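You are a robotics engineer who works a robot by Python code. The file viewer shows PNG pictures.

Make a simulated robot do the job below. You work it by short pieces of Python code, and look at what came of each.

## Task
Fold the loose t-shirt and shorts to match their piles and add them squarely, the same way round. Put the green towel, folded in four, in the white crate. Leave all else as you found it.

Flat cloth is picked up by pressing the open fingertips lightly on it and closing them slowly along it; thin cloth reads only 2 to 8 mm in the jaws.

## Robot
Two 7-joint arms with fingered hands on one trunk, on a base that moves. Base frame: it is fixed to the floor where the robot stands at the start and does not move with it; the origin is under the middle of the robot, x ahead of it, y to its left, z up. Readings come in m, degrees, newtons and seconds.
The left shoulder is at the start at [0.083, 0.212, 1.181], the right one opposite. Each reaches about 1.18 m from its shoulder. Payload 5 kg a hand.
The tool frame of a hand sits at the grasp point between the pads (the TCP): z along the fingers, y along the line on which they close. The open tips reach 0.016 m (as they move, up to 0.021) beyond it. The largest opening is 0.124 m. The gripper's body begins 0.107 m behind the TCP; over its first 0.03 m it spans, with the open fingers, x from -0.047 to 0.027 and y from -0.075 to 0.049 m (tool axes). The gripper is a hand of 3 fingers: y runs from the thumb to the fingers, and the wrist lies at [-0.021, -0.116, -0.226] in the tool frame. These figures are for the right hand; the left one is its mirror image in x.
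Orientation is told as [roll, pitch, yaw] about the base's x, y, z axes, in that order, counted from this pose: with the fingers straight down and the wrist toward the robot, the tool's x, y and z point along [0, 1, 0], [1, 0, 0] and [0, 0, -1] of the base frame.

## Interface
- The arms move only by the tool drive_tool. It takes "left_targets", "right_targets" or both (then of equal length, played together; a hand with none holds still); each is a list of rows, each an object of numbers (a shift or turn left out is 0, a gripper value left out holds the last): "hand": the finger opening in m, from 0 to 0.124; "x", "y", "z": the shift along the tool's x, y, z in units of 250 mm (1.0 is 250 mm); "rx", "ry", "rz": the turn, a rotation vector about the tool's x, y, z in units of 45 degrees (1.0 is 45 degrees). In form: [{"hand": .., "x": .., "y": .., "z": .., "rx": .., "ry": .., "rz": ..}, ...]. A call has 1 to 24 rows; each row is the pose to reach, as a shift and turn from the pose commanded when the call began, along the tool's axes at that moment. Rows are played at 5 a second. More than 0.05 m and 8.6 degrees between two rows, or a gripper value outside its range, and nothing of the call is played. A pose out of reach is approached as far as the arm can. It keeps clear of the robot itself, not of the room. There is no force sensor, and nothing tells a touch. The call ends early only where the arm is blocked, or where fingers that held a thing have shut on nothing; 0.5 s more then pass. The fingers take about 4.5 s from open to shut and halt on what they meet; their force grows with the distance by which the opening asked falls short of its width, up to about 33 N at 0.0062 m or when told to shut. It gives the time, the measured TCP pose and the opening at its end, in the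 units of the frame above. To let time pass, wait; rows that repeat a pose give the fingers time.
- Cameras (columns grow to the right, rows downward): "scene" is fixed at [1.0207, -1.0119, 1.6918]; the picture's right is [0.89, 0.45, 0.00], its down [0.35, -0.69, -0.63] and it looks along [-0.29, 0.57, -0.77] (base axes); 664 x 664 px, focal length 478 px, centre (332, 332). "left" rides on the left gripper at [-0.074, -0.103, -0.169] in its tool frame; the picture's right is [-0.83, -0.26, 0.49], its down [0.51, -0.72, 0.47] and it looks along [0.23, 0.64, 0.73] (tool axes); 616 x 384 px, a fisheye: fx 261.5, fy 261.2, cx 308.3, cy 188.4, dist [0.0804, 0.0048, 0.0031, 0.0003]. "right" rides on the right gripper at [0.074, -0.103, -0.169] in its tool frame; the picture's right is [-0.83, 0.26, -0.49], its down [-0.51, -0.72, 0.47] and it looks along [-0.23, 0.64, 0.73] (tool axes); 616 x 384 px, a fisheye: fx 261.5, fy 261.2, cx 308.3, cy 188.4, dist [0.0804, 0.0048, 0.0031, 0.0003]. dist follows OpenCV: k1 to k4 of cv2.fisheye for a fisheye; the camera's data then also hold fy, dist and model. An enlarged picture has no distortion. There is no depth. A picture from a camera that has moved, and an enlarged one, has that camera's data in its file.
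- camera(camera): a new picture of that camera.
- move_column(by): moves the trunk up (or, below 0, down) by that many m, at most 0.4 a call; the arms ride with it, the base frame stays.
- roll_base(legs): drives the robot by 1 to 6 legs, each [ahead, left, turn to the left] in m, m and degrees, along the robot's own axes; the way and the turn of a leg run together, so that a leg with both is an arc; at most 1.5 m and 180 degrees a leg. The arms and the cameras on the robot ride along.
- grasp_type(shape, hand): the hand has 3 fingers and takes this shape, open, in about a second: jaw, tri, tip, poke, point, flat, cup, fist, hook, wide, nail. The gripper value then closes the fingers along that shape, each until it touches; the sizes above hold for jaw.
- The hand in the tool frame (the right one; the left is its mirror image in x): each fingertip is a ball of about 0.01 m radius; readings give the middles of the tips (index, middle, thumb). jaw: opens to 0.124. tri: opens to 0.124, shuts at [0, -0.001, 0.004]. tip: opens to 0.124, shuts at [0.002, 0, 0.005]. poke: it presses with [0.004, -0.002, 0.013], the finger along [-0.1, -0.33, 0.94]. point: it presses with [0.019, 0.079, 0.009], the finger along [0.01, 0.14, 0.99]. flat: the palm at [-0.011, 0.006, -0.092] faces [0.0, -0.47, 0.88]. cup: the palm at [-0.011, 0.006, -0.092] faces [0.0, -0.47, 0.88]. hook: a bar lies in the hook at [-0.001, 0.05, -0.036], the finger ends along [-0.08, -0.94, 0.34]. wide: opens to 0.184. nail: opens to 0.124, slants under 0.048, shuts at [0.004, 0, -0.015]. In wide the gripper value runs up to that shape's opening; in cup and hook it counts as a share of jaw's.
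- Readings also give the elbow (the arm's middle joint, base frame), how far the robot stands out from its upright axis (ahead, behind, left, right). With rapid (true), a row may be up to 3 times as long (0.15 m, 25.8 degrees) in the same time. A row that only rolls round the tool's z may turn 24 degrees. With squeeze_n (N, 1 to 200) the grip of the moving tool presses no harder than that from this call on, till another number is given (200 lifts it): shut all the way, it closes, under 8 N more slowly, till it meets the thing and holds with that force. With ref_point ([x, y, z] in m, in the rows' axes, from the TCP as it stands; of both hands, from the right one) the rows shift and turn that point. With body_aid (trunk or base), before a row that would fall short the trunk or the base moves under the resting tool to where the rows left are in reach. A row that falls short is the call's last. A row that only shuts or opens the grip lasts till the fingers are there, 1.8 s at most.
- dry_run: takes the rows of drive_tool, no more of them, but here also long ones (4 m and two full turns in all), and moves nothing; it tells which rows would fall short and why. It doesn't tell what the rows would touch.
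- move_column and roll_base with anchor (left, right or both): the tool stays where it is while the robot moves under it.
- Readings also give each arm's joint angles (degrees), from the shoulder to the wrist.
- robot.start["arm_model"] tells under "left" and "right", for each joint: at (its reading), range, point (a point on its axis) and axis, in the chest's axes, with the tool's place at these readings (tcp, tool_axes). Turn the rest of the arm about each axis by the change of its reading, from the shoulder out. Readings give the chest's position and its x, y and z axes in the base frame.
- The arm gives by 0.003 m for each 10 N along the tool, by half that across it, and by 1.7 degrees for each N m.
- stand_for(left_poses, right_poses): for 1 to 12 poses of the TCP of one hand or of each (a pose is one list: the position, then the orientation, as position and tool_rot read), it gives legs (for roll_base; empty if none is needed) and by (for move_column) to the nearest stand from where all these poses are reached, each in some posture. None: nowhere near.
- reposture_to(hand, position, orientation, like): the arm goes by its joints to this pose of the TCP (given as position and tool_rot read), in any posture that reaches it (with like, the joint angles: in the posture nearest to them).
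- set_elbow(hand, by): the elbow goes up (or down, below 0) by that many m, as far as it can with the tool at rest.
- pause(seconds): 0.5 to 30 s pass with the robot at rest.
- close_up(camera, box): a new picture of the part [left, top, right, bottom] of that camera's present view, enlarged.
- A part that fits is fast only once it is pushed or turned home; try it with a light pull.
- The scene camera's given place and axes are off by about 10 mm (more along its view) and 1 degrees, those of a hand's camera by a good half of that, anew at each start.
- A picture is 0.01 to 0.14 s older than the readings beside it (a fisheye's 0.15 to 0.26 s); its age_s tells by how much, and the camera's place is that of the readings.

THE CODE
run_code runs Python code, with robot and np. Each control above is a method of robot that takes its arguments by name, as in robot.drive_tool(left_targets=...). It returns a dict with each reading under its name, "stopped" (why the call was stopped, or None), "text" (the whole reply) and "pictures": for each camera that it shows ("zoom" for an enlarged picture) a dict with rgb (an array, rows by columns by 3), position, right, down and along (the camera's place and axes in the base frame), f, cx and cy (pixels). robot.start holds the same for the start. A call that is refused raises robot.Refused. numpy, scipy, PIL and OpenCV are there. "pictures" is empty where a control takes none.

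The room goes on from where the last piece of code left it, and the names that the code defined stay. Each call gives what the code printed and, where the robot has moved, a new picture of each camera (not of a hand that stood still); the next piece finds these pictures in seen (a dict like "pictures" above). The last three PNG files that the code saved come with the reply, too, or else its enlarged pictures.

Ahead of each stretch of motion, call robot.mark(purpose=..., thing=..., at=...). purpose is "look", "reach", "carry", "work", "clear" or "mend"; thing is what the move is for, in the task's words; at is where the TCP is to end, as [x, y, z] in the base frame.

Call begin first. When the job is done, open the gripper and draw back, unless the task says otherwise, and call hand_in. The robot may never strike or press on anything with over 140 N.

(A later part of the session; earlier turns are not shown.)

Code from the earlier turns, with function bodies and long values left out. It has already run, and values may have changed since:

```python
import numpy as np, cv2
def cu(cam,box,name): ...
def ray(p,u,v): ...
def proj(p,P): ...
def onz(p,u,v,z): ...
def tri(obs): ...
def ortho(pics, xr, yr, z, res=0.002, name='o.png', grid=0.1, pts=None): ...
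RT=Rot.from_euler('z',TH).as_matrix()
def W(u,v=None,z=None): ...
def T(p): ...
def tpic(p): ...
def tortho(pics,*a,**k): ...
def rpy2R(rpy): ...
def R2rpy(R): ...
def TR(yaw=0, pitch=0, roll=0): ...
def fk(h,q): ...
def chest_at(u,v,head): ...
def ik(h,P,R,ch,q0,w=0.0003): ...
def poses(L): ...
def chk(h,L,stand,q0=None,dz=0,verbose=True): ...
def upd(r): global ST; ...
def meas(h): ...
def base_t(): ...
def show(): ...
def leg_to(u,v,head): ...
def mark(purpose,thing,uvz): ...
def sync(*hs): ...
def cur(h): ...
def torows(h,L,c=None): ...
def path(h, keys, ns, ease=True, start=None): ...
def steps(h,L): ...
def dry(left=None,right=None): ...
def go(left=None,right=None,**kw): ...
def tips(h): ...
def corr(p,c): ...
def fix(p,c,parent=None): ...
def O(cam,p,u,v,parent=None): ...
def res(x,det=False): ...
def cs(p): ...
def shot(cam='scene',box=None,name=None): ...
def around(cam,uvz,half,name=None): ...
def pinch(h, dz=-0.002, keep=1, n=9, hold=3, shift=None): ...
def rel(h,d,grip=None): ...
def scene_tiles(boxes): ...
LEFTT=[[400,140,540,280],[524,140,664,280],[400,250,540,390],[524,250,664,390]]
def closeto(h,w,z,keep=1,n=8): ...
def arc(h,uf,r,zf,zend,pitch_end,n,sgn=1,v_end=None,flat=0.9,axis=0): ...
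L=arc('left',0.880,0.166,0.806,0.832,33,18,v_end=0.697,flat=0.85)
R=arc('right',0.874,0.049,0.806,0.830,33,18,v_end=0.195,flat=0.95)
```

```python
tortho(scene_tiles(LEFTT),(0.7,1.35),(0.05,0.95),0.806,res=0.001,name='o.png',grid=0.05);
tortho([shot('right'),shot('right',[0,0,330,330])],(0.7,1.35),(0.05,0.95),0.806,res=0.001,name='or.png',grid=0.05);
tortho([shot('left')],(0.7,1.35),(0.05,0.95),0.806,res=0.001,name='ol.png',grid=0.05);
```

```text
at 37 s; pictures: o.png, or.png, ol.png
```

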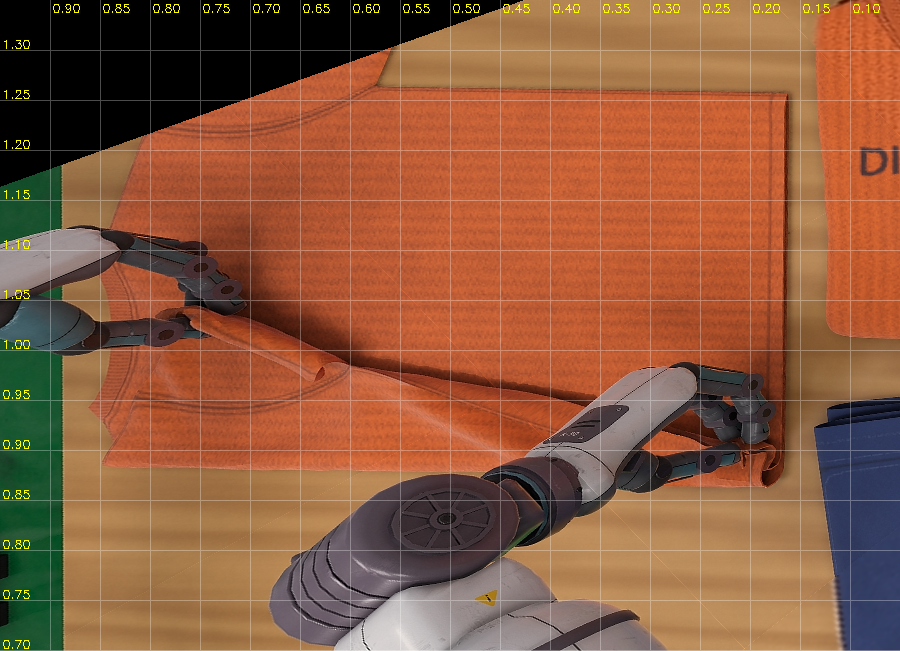

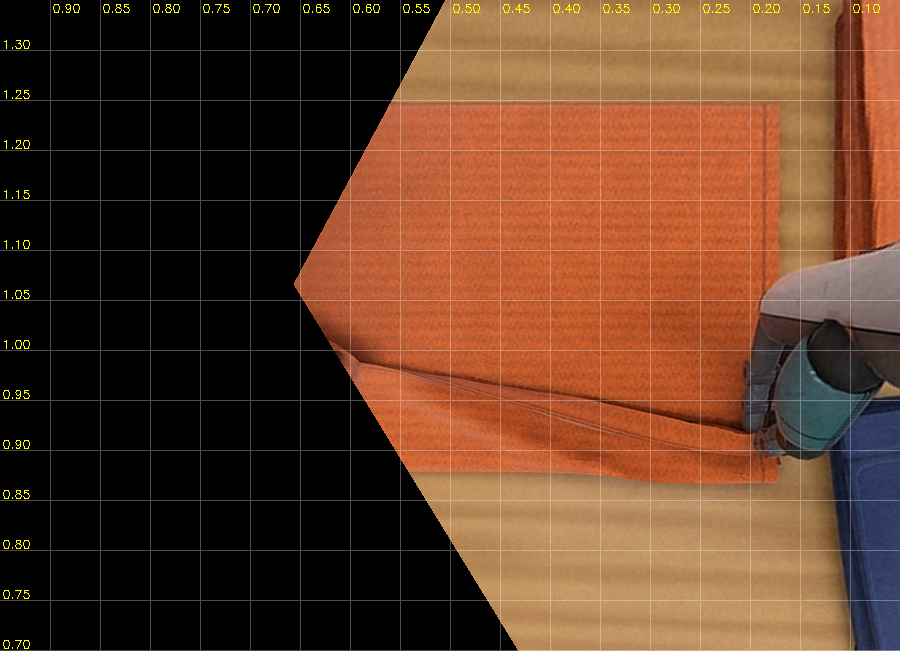

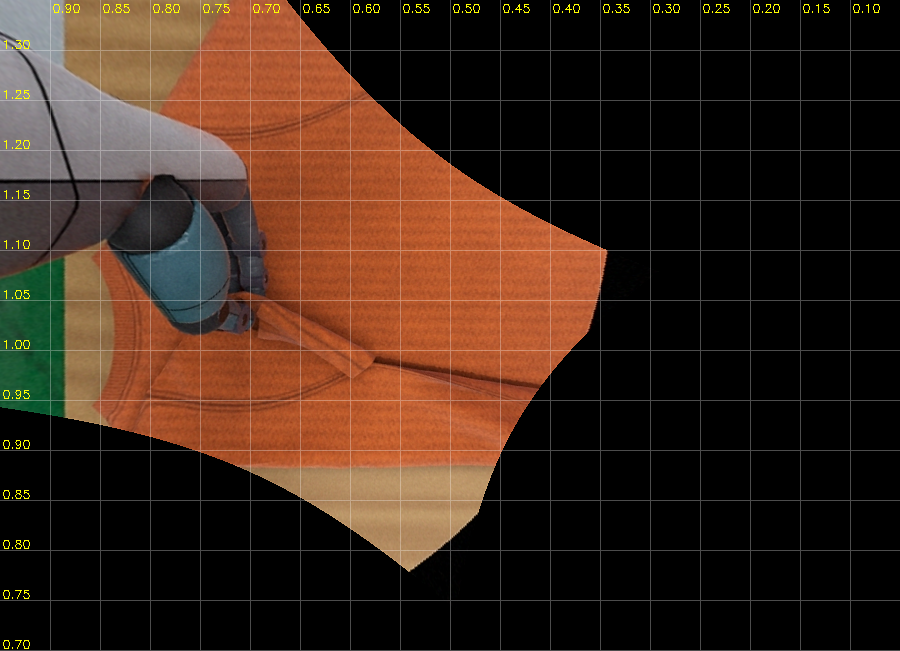

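```python
L=path('left',[(1.044,0.697,0.831,0,33,0,0.0),(1.062,0.697,0.833,0,22,0,0.04),(1.15,0.69,0.827,0,0,0,0.045)],[3,7,8])
R=path('right',[(0.929,0.193,0.829,0,33,0,0.0),(0.947,0.193,0.832,0,22,0,0.04),(1.02,0.193,0.827,0,0,0,0.045)],[3,7,8])
for A in (L,R): A[3:,6]=np.minimum(0.045,0.016+0.006*np.arange(15))
mark('work','loose t-shirt, lay the folded edge flat',L[-1])
r=go(L,R)
around('scene',(0.95,0.25,0.82),60,'a.png');around('scene',(1.02,0.65,0.82),60,'b.png');
```

```text
left meas-cmd [0.     0.0001 0.0001] w 0.0435 tips [[-0.0089, 0.0327, 0.0055], [0.0149, 0.0319, 0.0052], [0.0001, -0.0333, 0.0045]]
right meas-cmd [-0.0002 -0.0001 -0.0008] w 0.0441 tips [[0.0092, 0.0316, 0.0061], [-0.0162, 0.0325, 0.0053], [-0.0016, -0.0334, 0.003]]
at 41 s; pictures: scene, right, left, a.png, b.png
```

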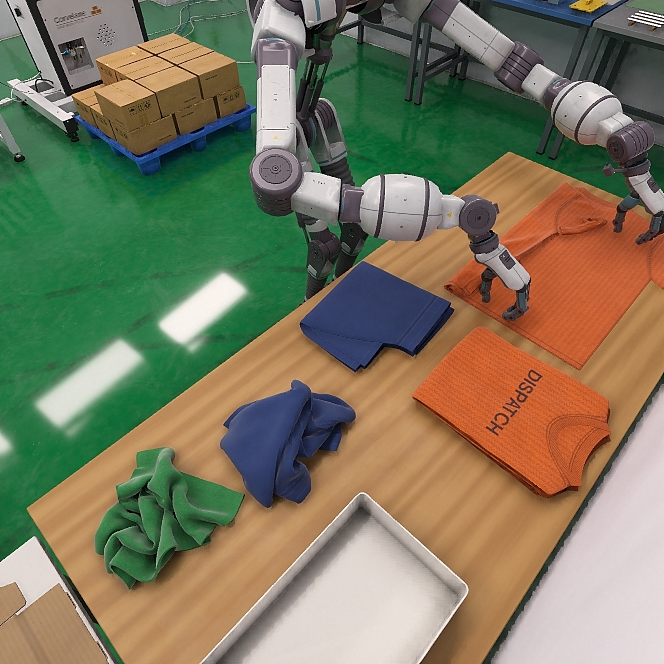

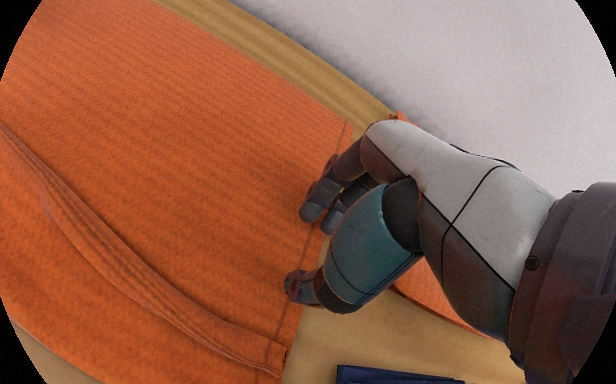

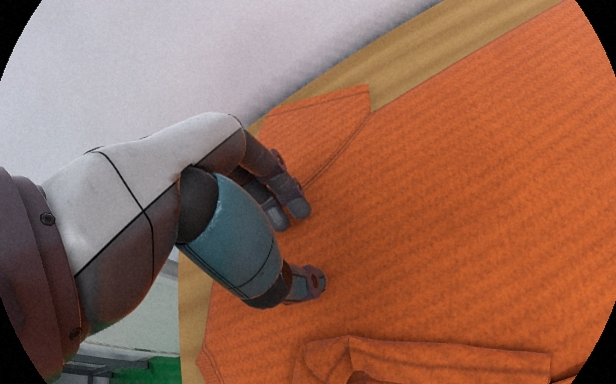

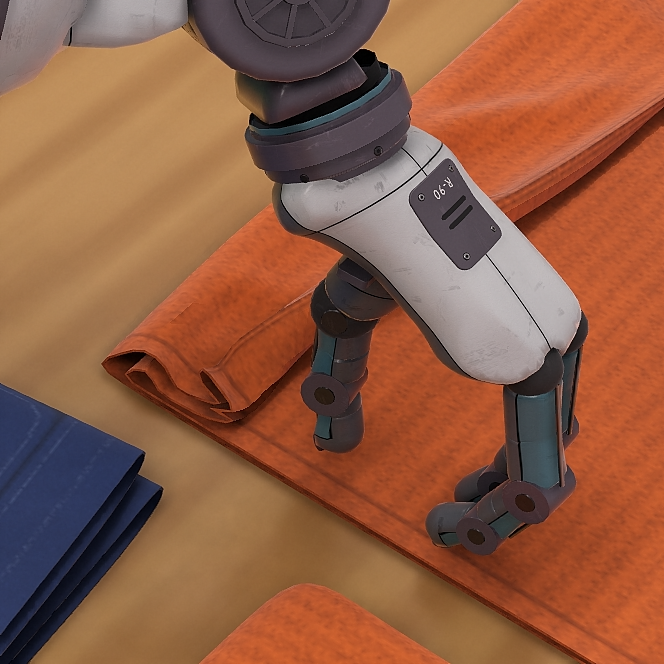

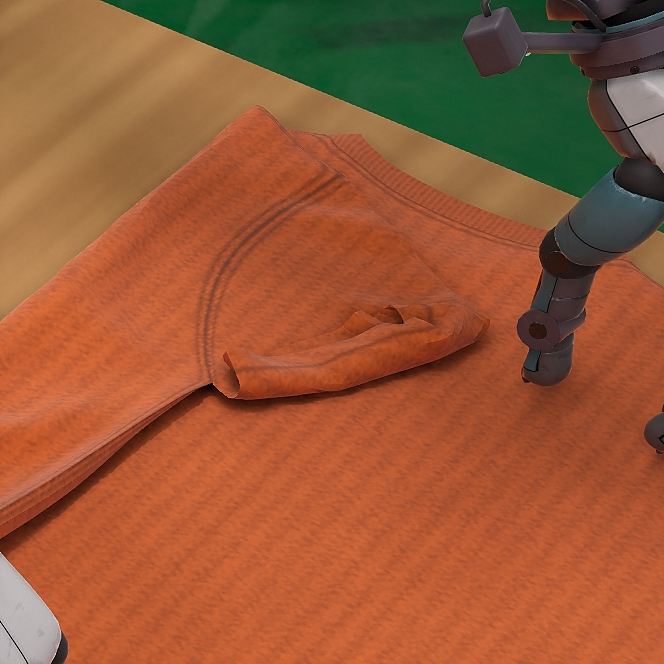

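```python
tortho(scene_tiles([[520,160,630,270],[430,220,540,330]]),(0.82,1.2),(0.1,0.9),0.812,res=0.0007,name='o.png',grid=0.05);
c1=shot('left',[270,300,570,384],'b.png');c2=shot('right',[150,260,320,384],'c.png');
```

```text
at 41 s; pictures: o.png, b.png, c.png
```

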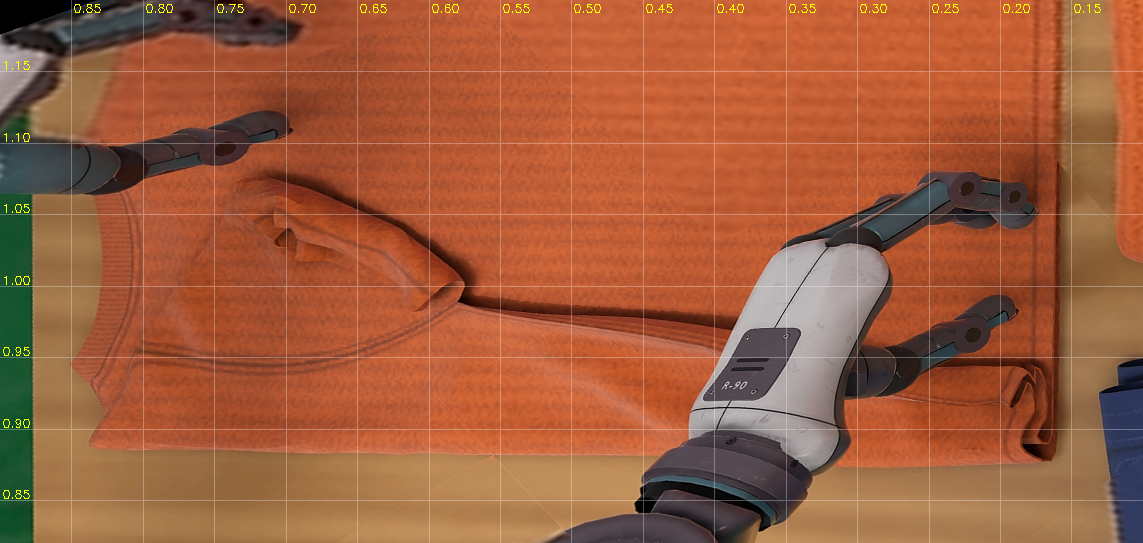

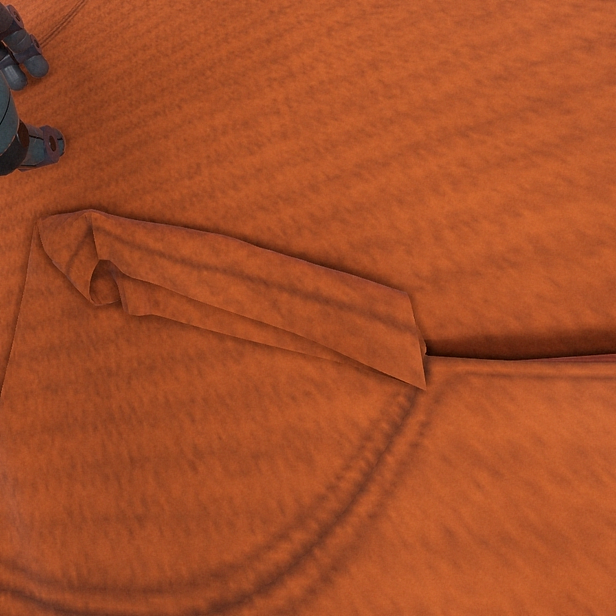

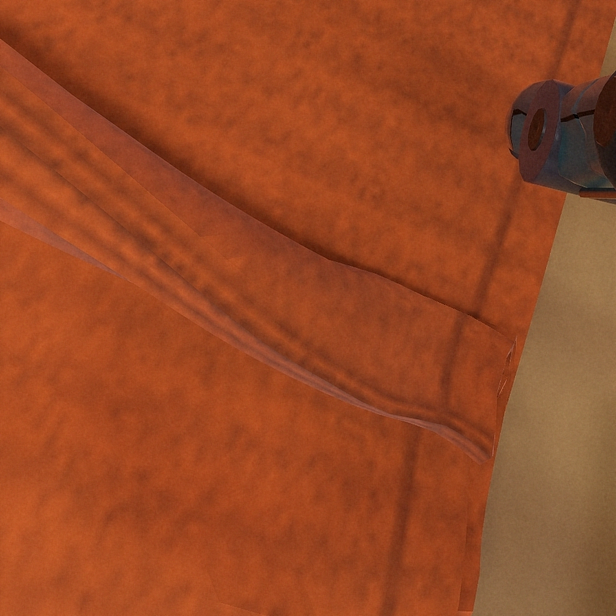

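```python
def thumb(u,v,zb,yaw=0,pitch=-10,w=0.045):
    Rm=RT.T@TR(yaw,pitch,0); p=np.array([u,v,zb+0.010])-Rm@np.array([0,-(w/2+0.0105),0.0035])
    return (*p,yaw,pitch,0,w)
L=path('left',[thumb(1.08,0.69,0.835),thumb(1.034,0.68,0.828),thumb(1.032,0.68,0.8065),thumb(1.075,0.66,0.806)],[3,3,3,7])
R=path('right',[thumb(0.955,0.2,0.835),thumb(0.924,0.205,0.828),thumb(0.922,0.205,0.8065),thumb(0.96,0.205,0.806)],[3,3,3,7])
mark('mend','loose t-shirt, stroke out the rolled edge',L[-1])
r=go(L,R)
around('scene',(0.95,0.22,0.82),45,'a.png');around('scene',(1.04,0.67,0.82),45,'b.png');
```

```text
left meas-cmd [0.0005 0.0004 0.0002] w 0.0437 tips [[-0.0089, 0.0327, 0.0055], [0.0149, 0.0319, 0.0052], [0.0001, -0.0333, 0.0045]]
right meas-cmd [-0.0001 -0.0005  0.0001] w 0.0449 tips [[0.0092, 0.0316, 0.0061], [-0.0162, 0.0325, 0.0053], [0.0002, -0.0326, 0.0026]]
at 45 s; pictures: scene, right, left, a.png, b.png
```

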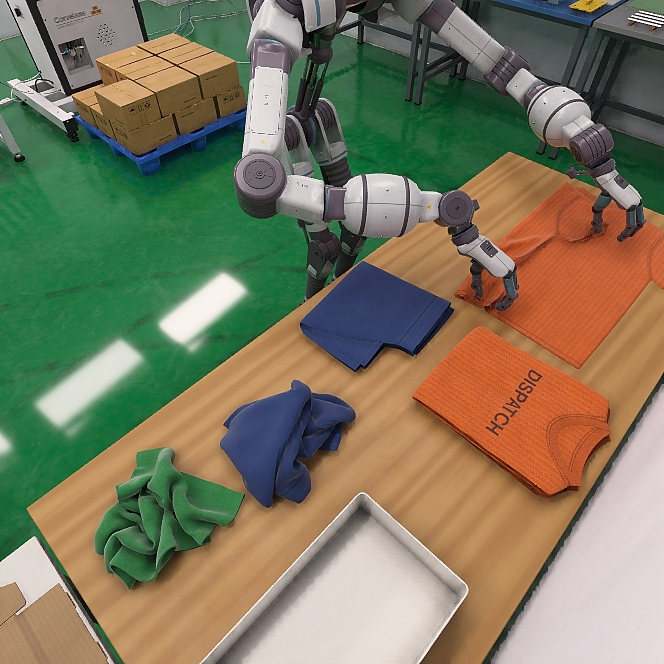

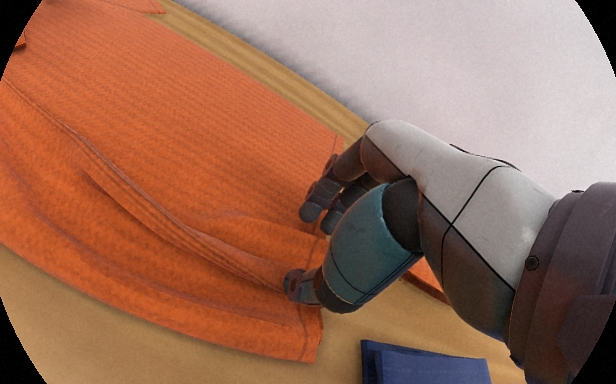

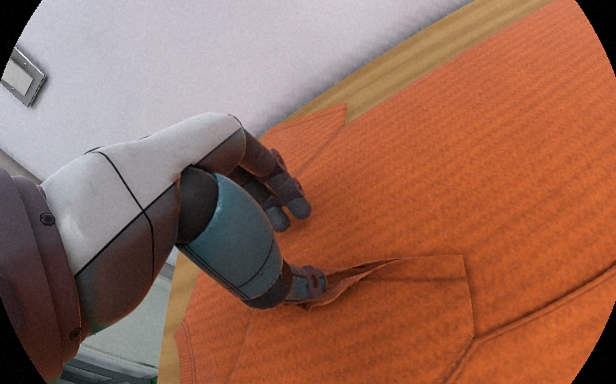

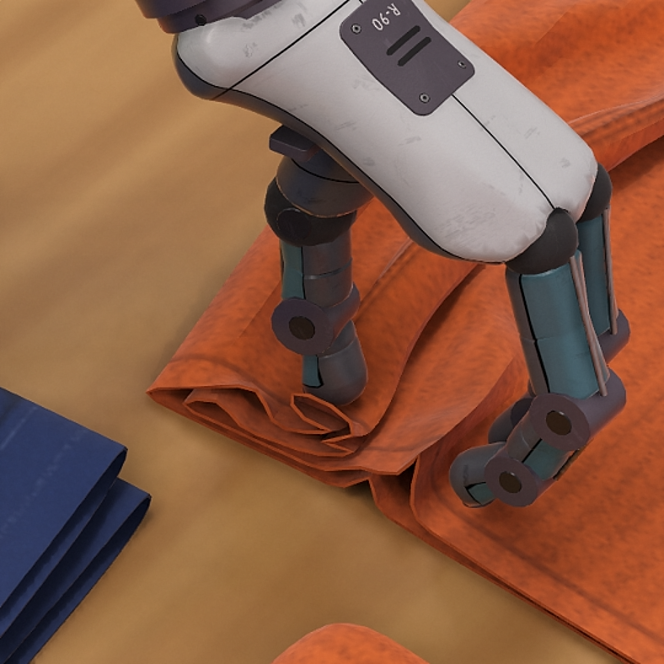

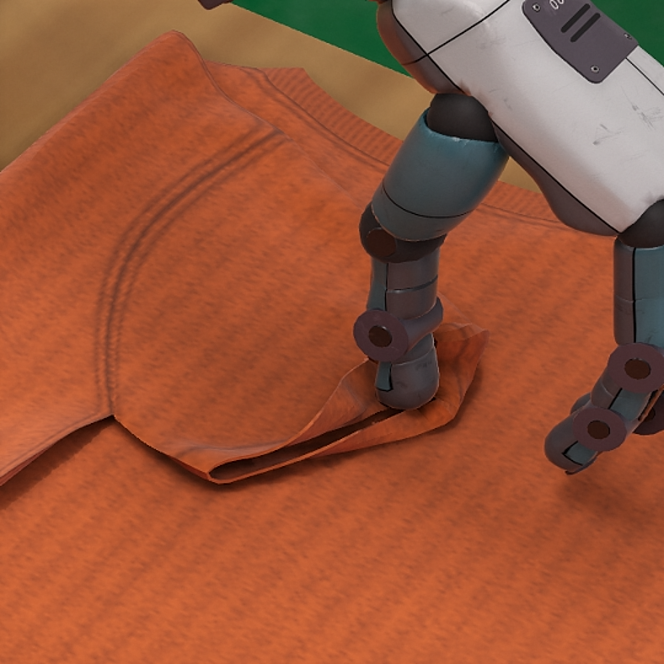

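```python
tortho(scene_tiles([[520,160,630,270],[430,220,540,330]]),(0.82,1.3),(0.1,0.9),0.810,res=0.0007,name='o.png',grid=0.05);
tortho([shot('right'),shot('right',[60,130,350,384])],(0.82,1.3),(0.1,0.9),0.810,res=0.0007,name='or.png',grid=0.05);
```

```text
at 45 s; pictures: o.png, or.png
```

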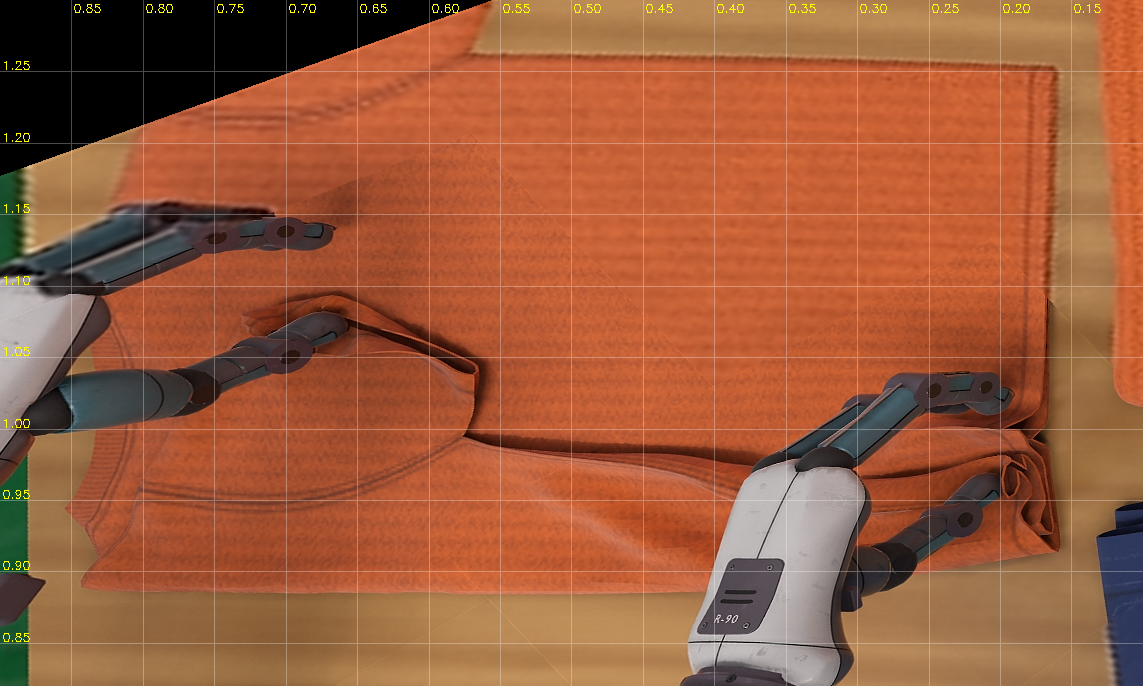

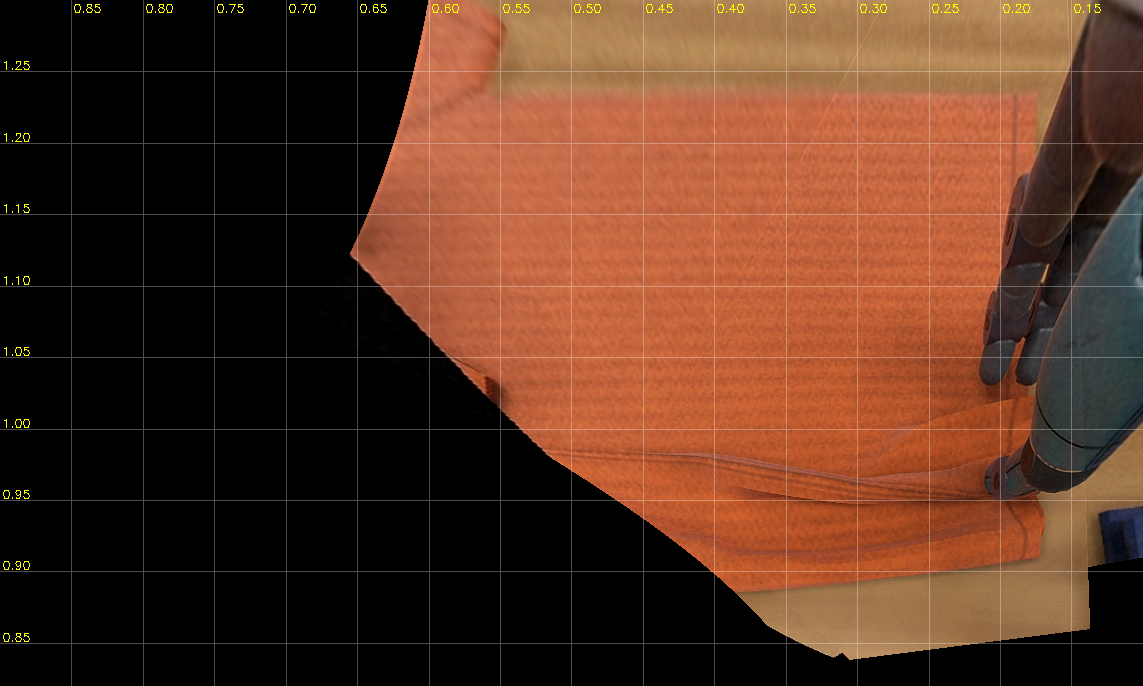

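```python
L=path('left',[thumb(1.115,0.665,0.806),thumb(1.135,0.665,0.835)],[7,4])
R=path('right',[thumb(0.922,0.205,0.8055),thumb(0.915,0.205,0.83)],[7,4])
mark('mend','loose t-shirt, draw the hem back and finish the sleeve',R[-1])
r=go(L,R)
around('scene',(0.93,0.22,0.82),45,'a.png');around('scene',(1.04,0.67,0.82),45,'b.png');
tortho(scene_tiles([[520,160,630,270],[430,220,540,330]]),(0.82,1.3),(0.1,0.9),0.808,res=0.0007,name='o.png',grid=0.05);
```

```text
left meas-cmd [0.0002 0.     0.0009] w 0.0437 tips [[-0.0089, 0.0327, 0.0055], [0.0149, 0.0319, 0.0052], [0.0001, -0.0333, 0.0045]]
right meas-cmd [-0.0002 -0.      0.    ] w 0.0454 tips [[0.0092, 0.0316, 0.0061], [-0.0162, 0.0325, 0.0053], [0.0002, -0.0326, 0.0026]]
at 47 s; pictures: scene, right, left, a.png, b.png, o.png
```

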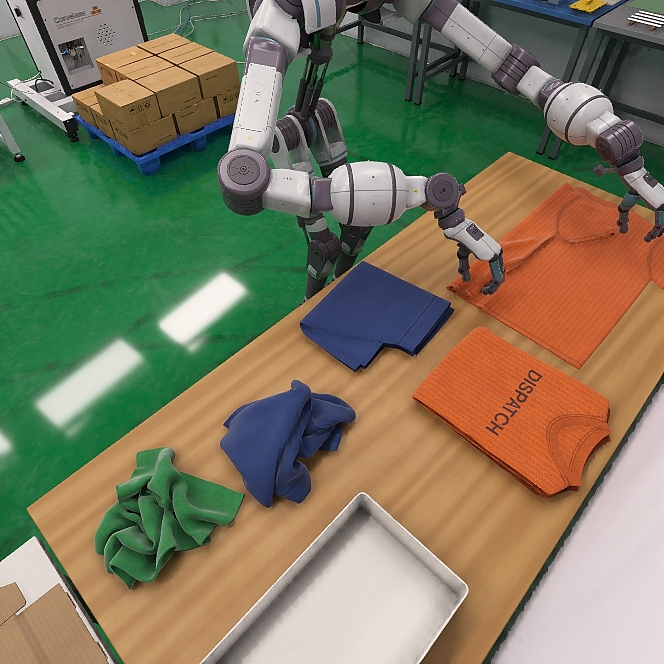

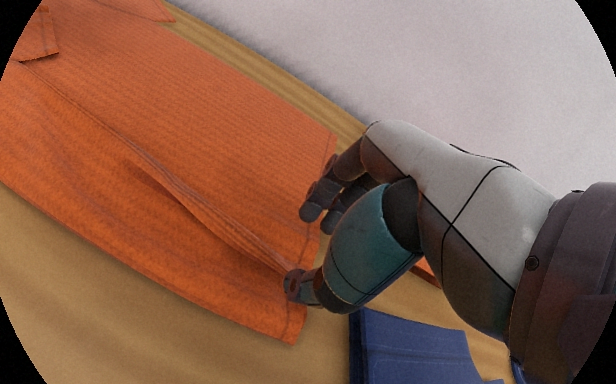

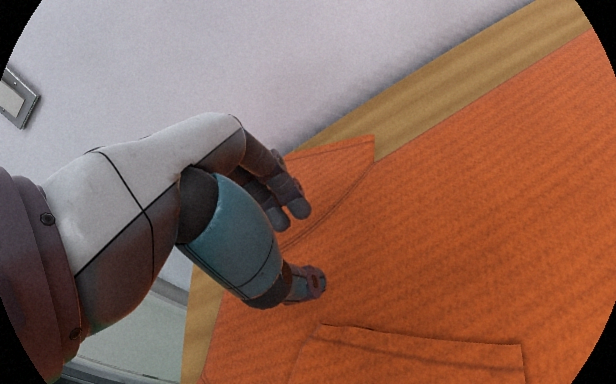

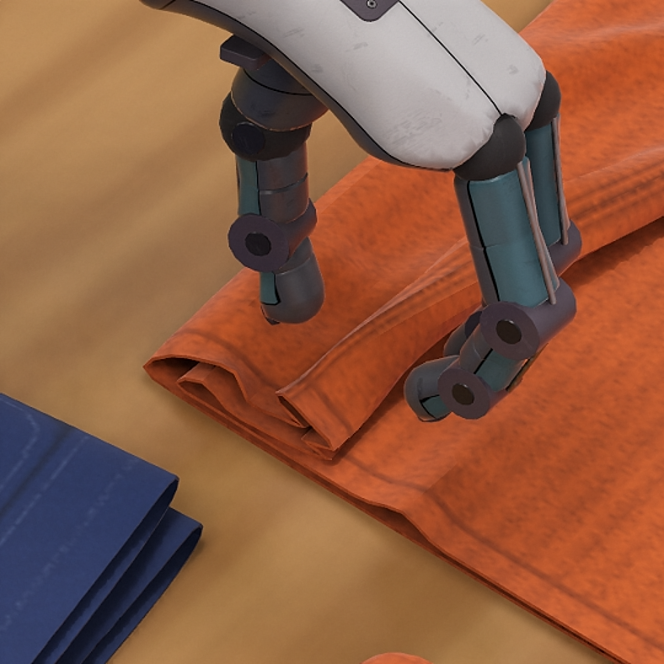

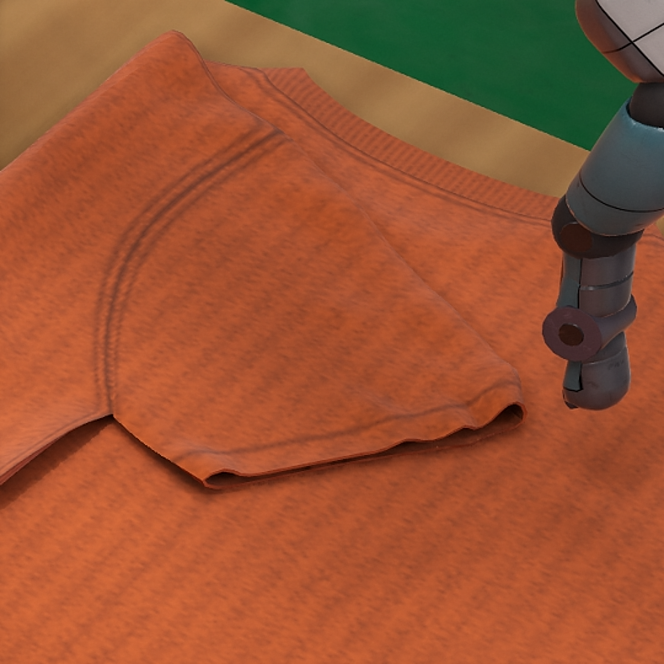

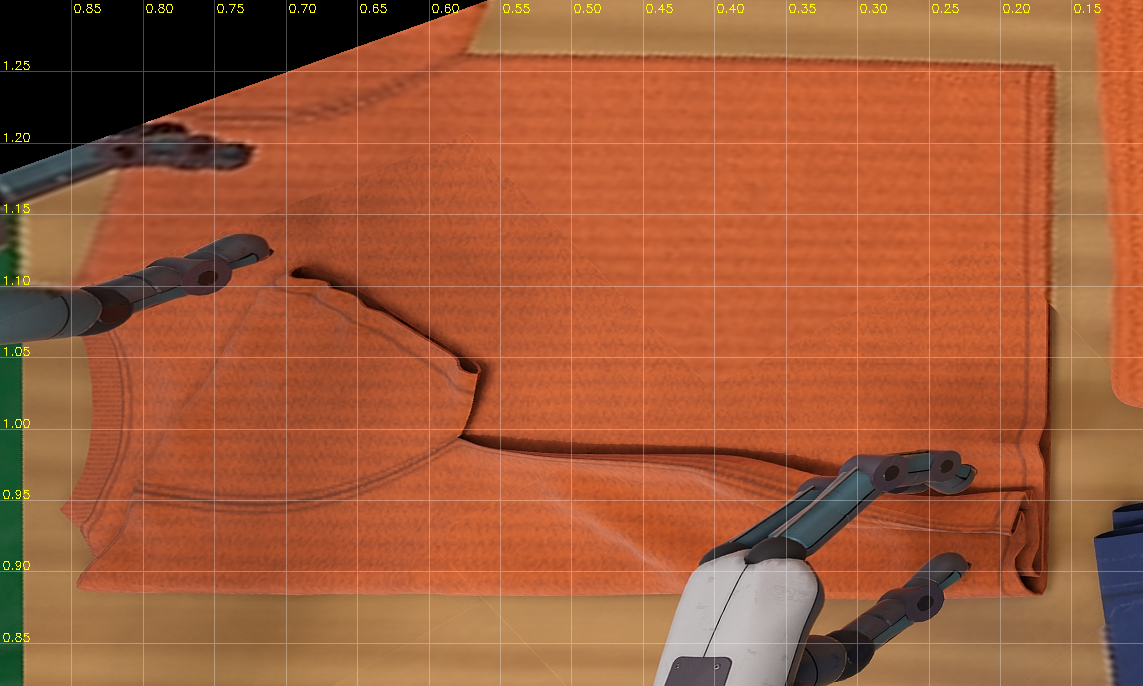

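```python
def span(t,f,yaw=None):
    # t,f: (u,v,z of ball bottom) of thumb and fingers
    t=np.array(t,float);f=np.array(f,float); d=f-t; hd=np.hypot(d[0],d[1]); D=np.linalg.norm(d)
    yaw=np.degrees(np.arctan2(d[1],d[0])) if yaw is None else yaw
    pitch=-np.degrees(np.arctan2(d[2]+0.0015,hd)); w=max(D-0.021,0)
    Rm=RT.T@TR(yaw,pitch,0); p=t+[0,0,0.010]-Rm@np.array([0,-D/2,0.0033])
    return (*p,yaw,pitch,0,w)
k=[span((0.897,0.203,0.822),(0.937,0.203,0.828)),span((0.897,0.203,0.8035),(0.937,0.203,0.8095))]
R=path('right',k,[6,4]); R[:,6]=k[0][6]
R2=np.array([span((0.897,0.203,0.8035),(0.937+0.065*s,0.203,0.8095-0.003*s)) for s in np.linspace(0,1,15)[1:]])
mark('mend','loose t-shirt, unroll the hem corner',R2[-1])
r=go(right=np.r_[R,R2])
around('scene',(0.94,0.22,0.82),45,'a.png');
```

```text
right meas-cmd [-0.0003 -0.0006 -0.0001] w 0.0817 tips [[0.0085, 0.0513, 0.0057], [-0.0156, 0.0507, 0.0051], [-0.0003, -0.0519, 0.0044]]
at 53 s; pictures: scene, right, a.png
```

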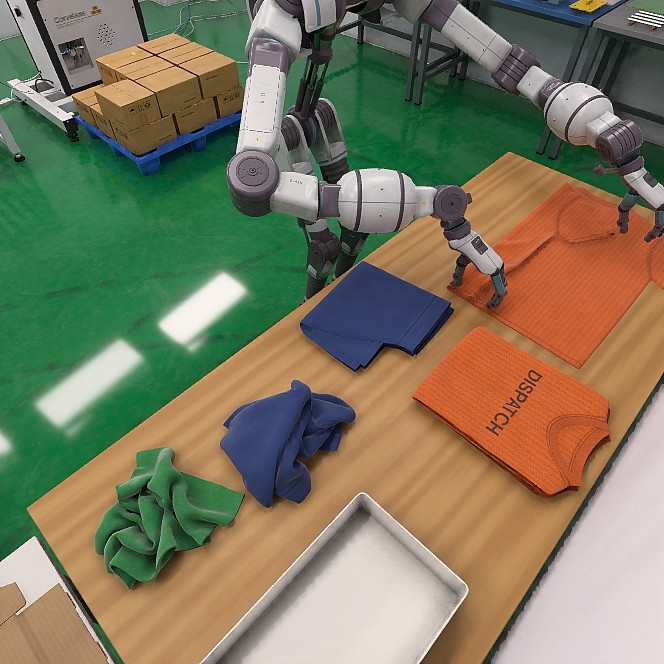

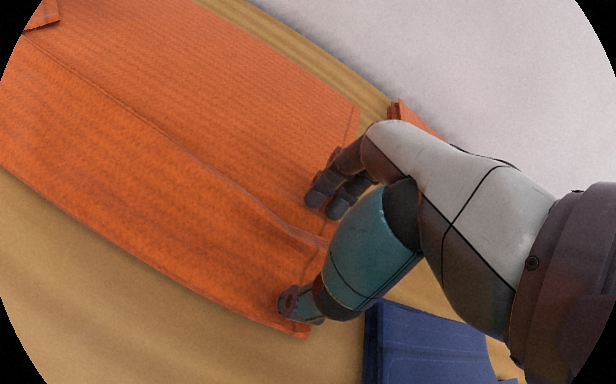

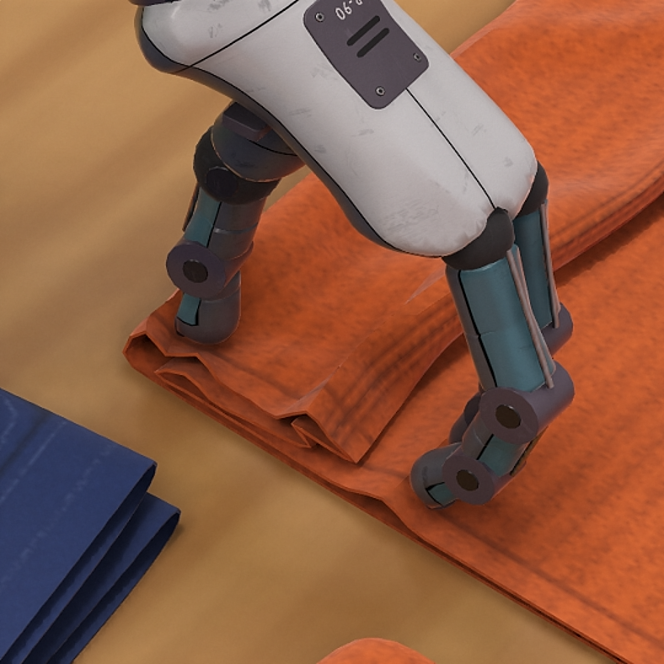

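```python
R=path('right',[(0.965,0.203,0.85,0,-2,0,0.07),(1.06,0.192,0.87,0,0,0,0.03)],[4,7])
mark('reach','loose t-shirt, far hem corner and far sleeve',(1.235,0.19,0.815))
r=go(right=R)
r=upd(robot.roll_base(legs=[leg_to(0.365,0.43,0.6)])); sync(); show()
pl=shot('left'); pr=shot('right')
tortho([pl,shot('left',[230,60,430,260])],(1.1,1.45),(0.45,0.9),0.8025,res=0.0006,name='ol.png',grid=0.05);
tortho([pr,shot('right',[200,120,400,320])],(1.1,1.45),(0.05,0.5),0.8025,res=0.0006,name='or.png',grid=0.05);
tortho(scene_tiles(LEFTT),(0.8,1.45),(0.1,0.9),0.804,res=0.0008,name='o.png',grid=0.05);
```

```text
right meas-cmd [-0.0004 -0.0002  0.0005] w 0.0311 tips [[0.0077, 0.0224, 0.0051], [-0.0154, 0.025, 0.0052], [-0.0003, -0.0261, 0.0031]]
left uvz [1.329  0.6621 0.856 ] yaw,pitch,roll [ -0.  -10.1   0.2] w 0.0437 q [ 74  30 -55  68  30 -50  37] elb [0.77 0.86 1.07]
right uvz [1.2221 0.1888 0.871 ] yaw,pitch,roll [ 0.1  0.  -0.2] w 0.0304 q [ 77  43 -66  86  41 -61  45] elb [ 0.74 -0.08  1.12]
base [0.3628 0.4261 0.5   ] chest [0.3951 0.4298 1.3154] t 57.4
at 57 s; pictures: scene, right, left, ol.png, or.png, o.png
```

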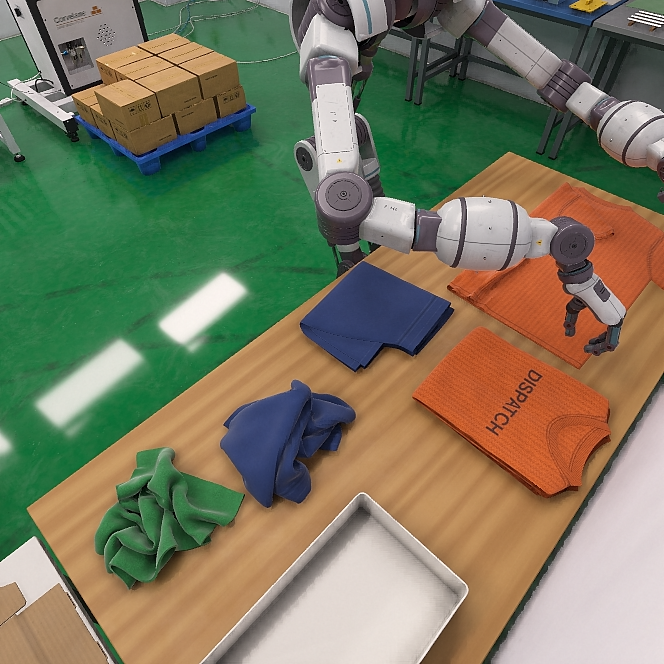

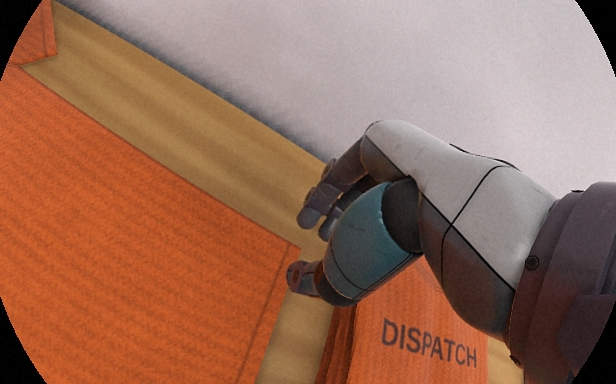

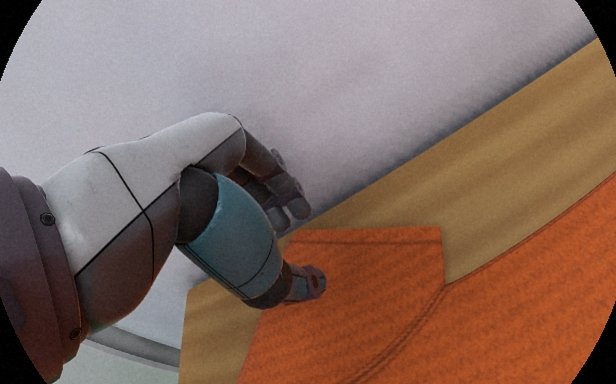

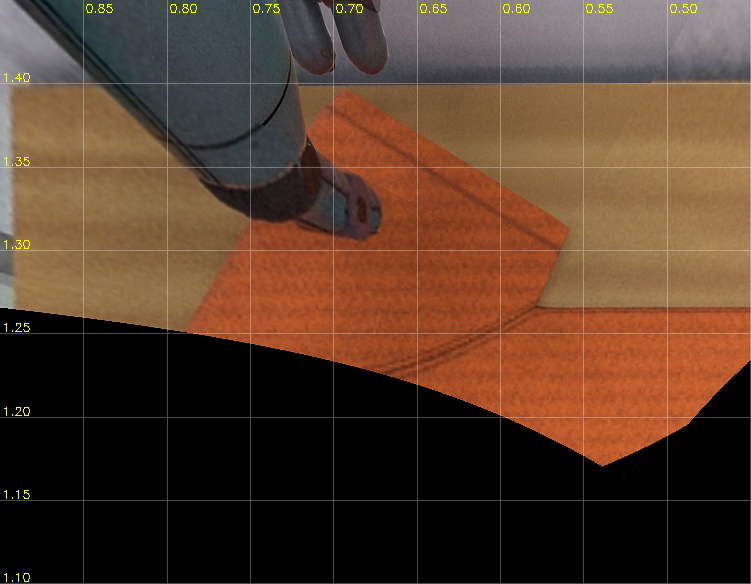

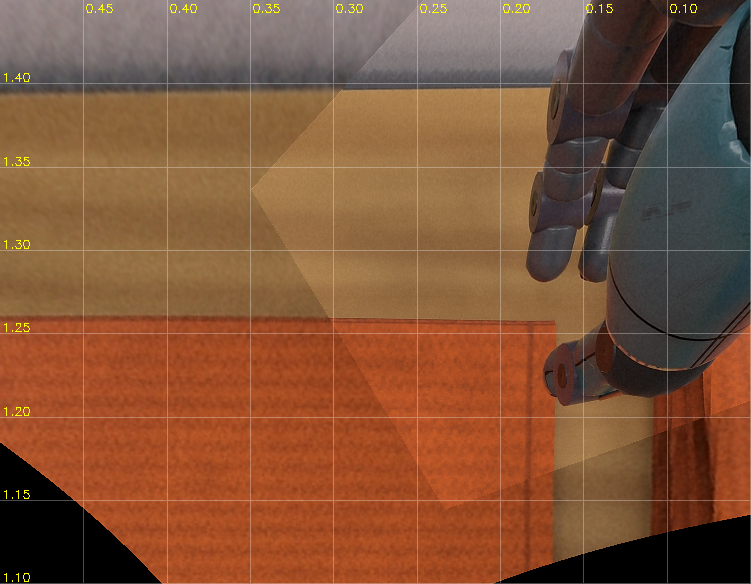

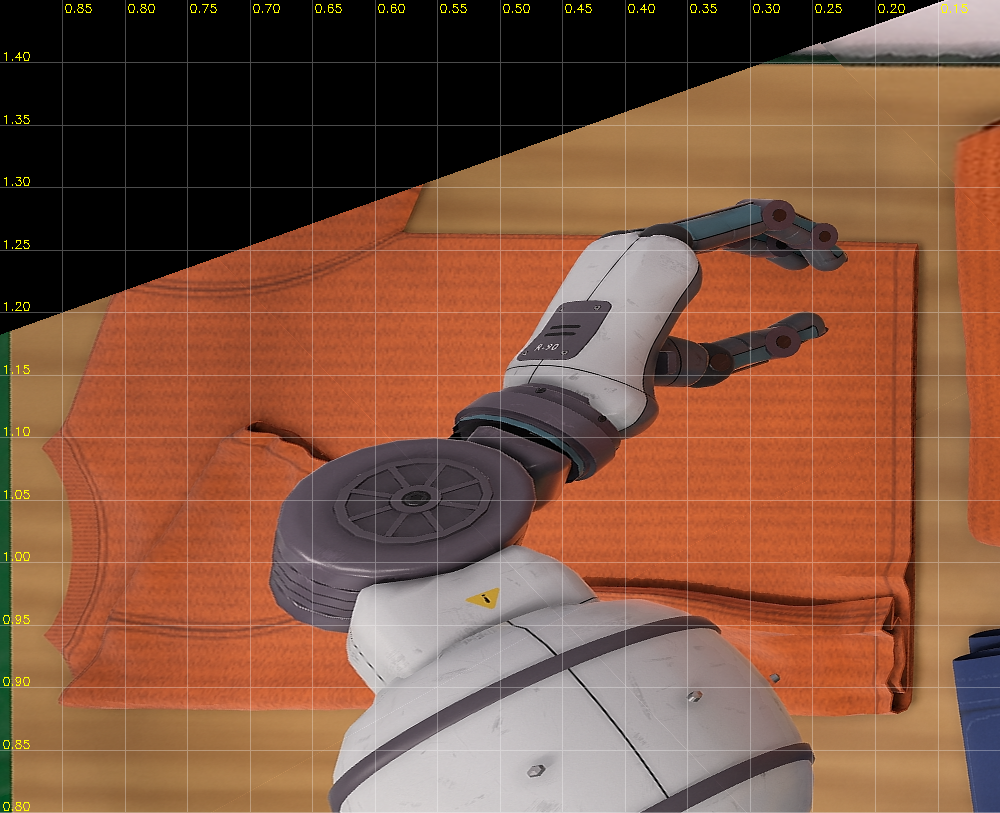

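```python
L=path('left',[(1.3595,0.674,0.83,-32,0,0,0.032),(1.3595,0.674,0.811,-32,0,0,0.032)],[7,4])
R=path('right',[(1.2355,0.195,0.83,0,0,0,0.032),(1.2355,0.195,0.8105,0,0,0,0.032)],[7,4])
L[:,6]=0.032;R[:,6]=0.032
dry(L,R)
mark('reach','loose t-shirt, far hem corner and far sleeve',R[-1])
r=go(L,R,squeeze_n=10)
around('scene',(1.24,0.19,0.81),40,'a.png');shot('left',[240,170,380,320],'b.png');
```

```text
every row is in reach
left fingertips at the last pose, as now bent (base frame): [[1.511, 0.222, 0.805], [1.529, 0.238, 0.805], [1.475, 0.277, 0.806]]
right fingertips at the last pose, as now bent (base frame): [[1.266, -0.17, 0.805], [1.258, -0.193, 0.805], [1.215, -0.163, 0.806]]
left meas-cmd [-0.0075  0.0037  0.0051] w 0.0296 tips [[-0.0076, 0.0226, 0.0042], [0.015, 0.0202, 0.0032], [-0.0002, -0.0256, 0.0031]]
right meas-cmd [0.0021 0.0012 0.002 ] w 0.0325 tips [[0.0085, 0.0258, 0.005], [-0.0166, 0.0243, 0.0045], [-0.0009, -0.0289, 0.0036]]
at 61 s; pictures: scene, right, left, a.png, b.png
```

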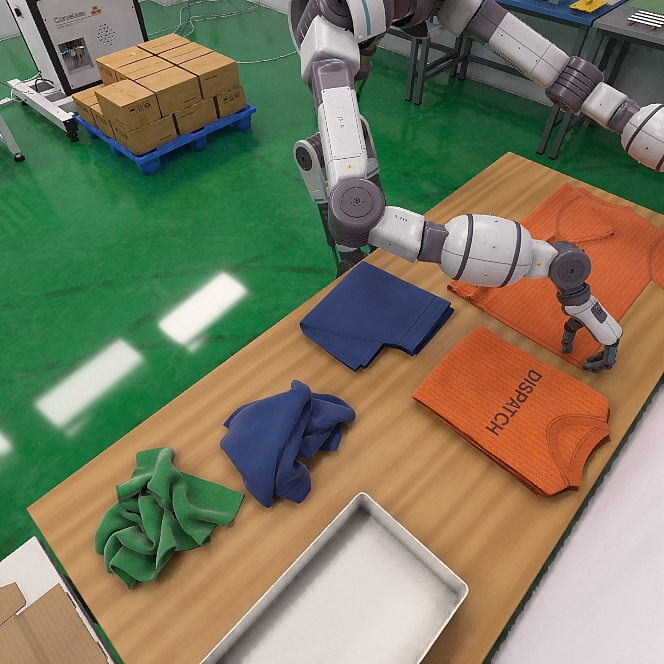

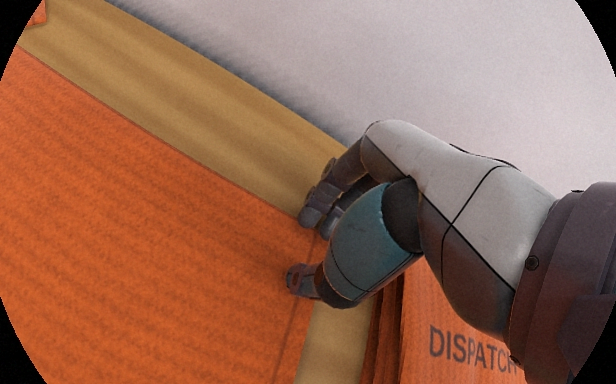

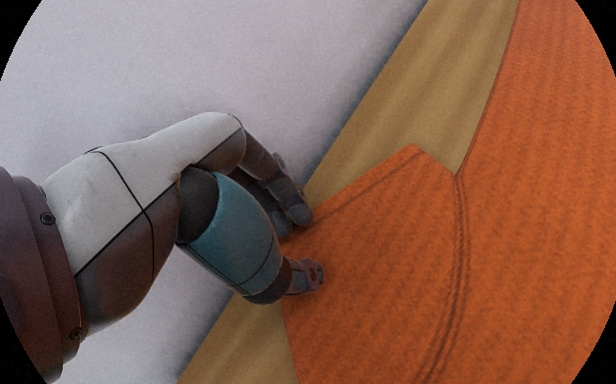

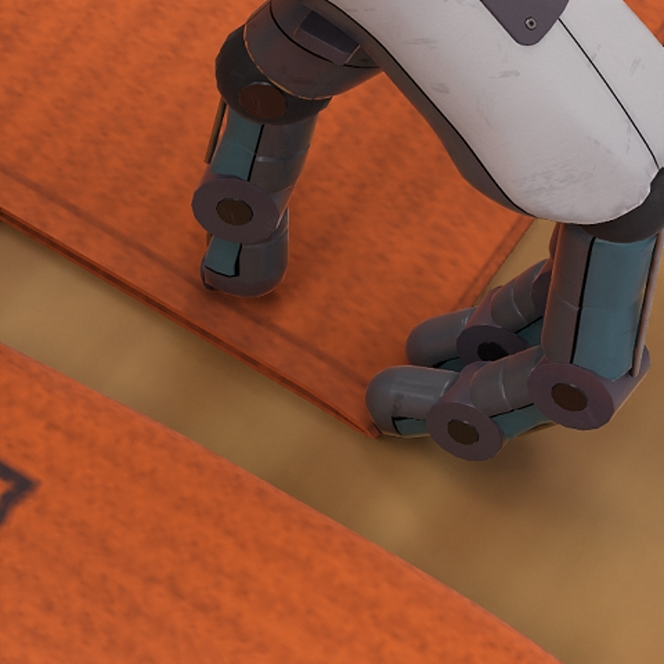

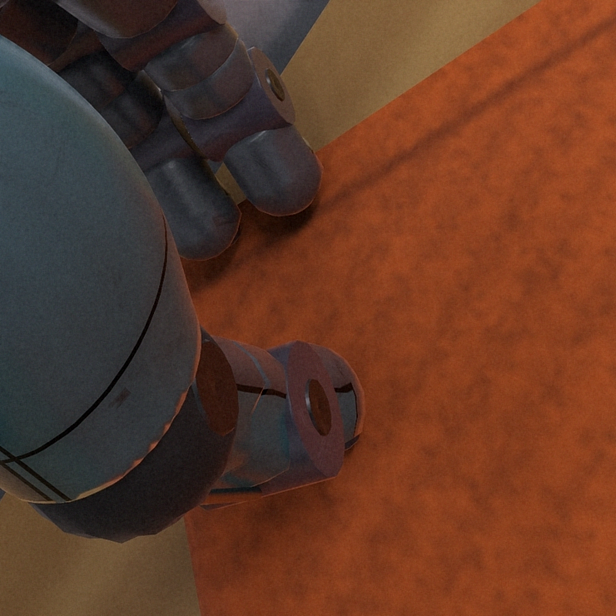

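```python
show(); print(r['text'])
shot('left',[100,80,460,384],'b.png');
```

```text
left uvz [1.352  0.6777 0.8161] yaw,pitch,roll [-33.9  -4.    2.1] w 0.0296 q [ 81  21 -52  37  75 -46 -36] elb [0.82 0.79 1.11]
right uvz [1.2376 0.1962 0.8125] yaw,pitch,roll [ 0.2 -0.1 -0.1] w 0.0325 q [ 75  38 -66  78  39 -56  44] elb [ 0.75 -0.05  1.09]
base [0.3629 0.4262 0.5   ] chest [0.3891 0.4305 1.3155] t 61.1
time_s: 61.1
left_position: [1.4902, 0.258, 0.8161]
left_tool_rot: [2.1, -4.0, -50.7]
left_gripper_width: 0.0296
left_shape: jaw
left_fingertips: [[-0.0076, 0.0226, 0.0042], [0.015, 0.0202, 0.0032], [-0.0002, -0.0256, 0.0031]]
left_joint angles: [81.0, 21.3, -51.8, 36.7, 74.6, -46.5, -36.2]
left_elbow: [1.0153, 0.522, 1.1051]
right_position: [1.2415, -0.1699, 0.8125]
right_tool_rot: [-0.1, -0.1, -16.6]
right_gripper_width: 0.0325
right_shape: jaw
right_fingertips: [[0.0085, 0.0258, 0.005], [-0.0166, 0.0243, 0.0045], [-0.0009, -0.0289, 0.0036]]
right_joint angles: [74.7, 38.4, -65.8, 77.5, 39.0, -55.7, 43.5]
right_elbow: [0.7031, -0.2649, 1.0909]
left joints allow a turn about the tool's z of: [0.0, -90.0]
right joints allow a turn about the tool's z of: [120.0, -100.0]
trunk travel left (down, up): [-0.496, 0.068]
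robot x, y, heading: [0.4706, 0.3031, -16.3]
stands out: [1.06, 0.26, 0.46, 0.58]
chest position: [0.4969, 0.2997, 1.3155]
chest axes: [[0.9029, -0.2636, -0.3395], [0.28, 0.96, -0.0005], [0.3261, -0.0946, 0.9406]]
at 61 s; pictures: b.png
```

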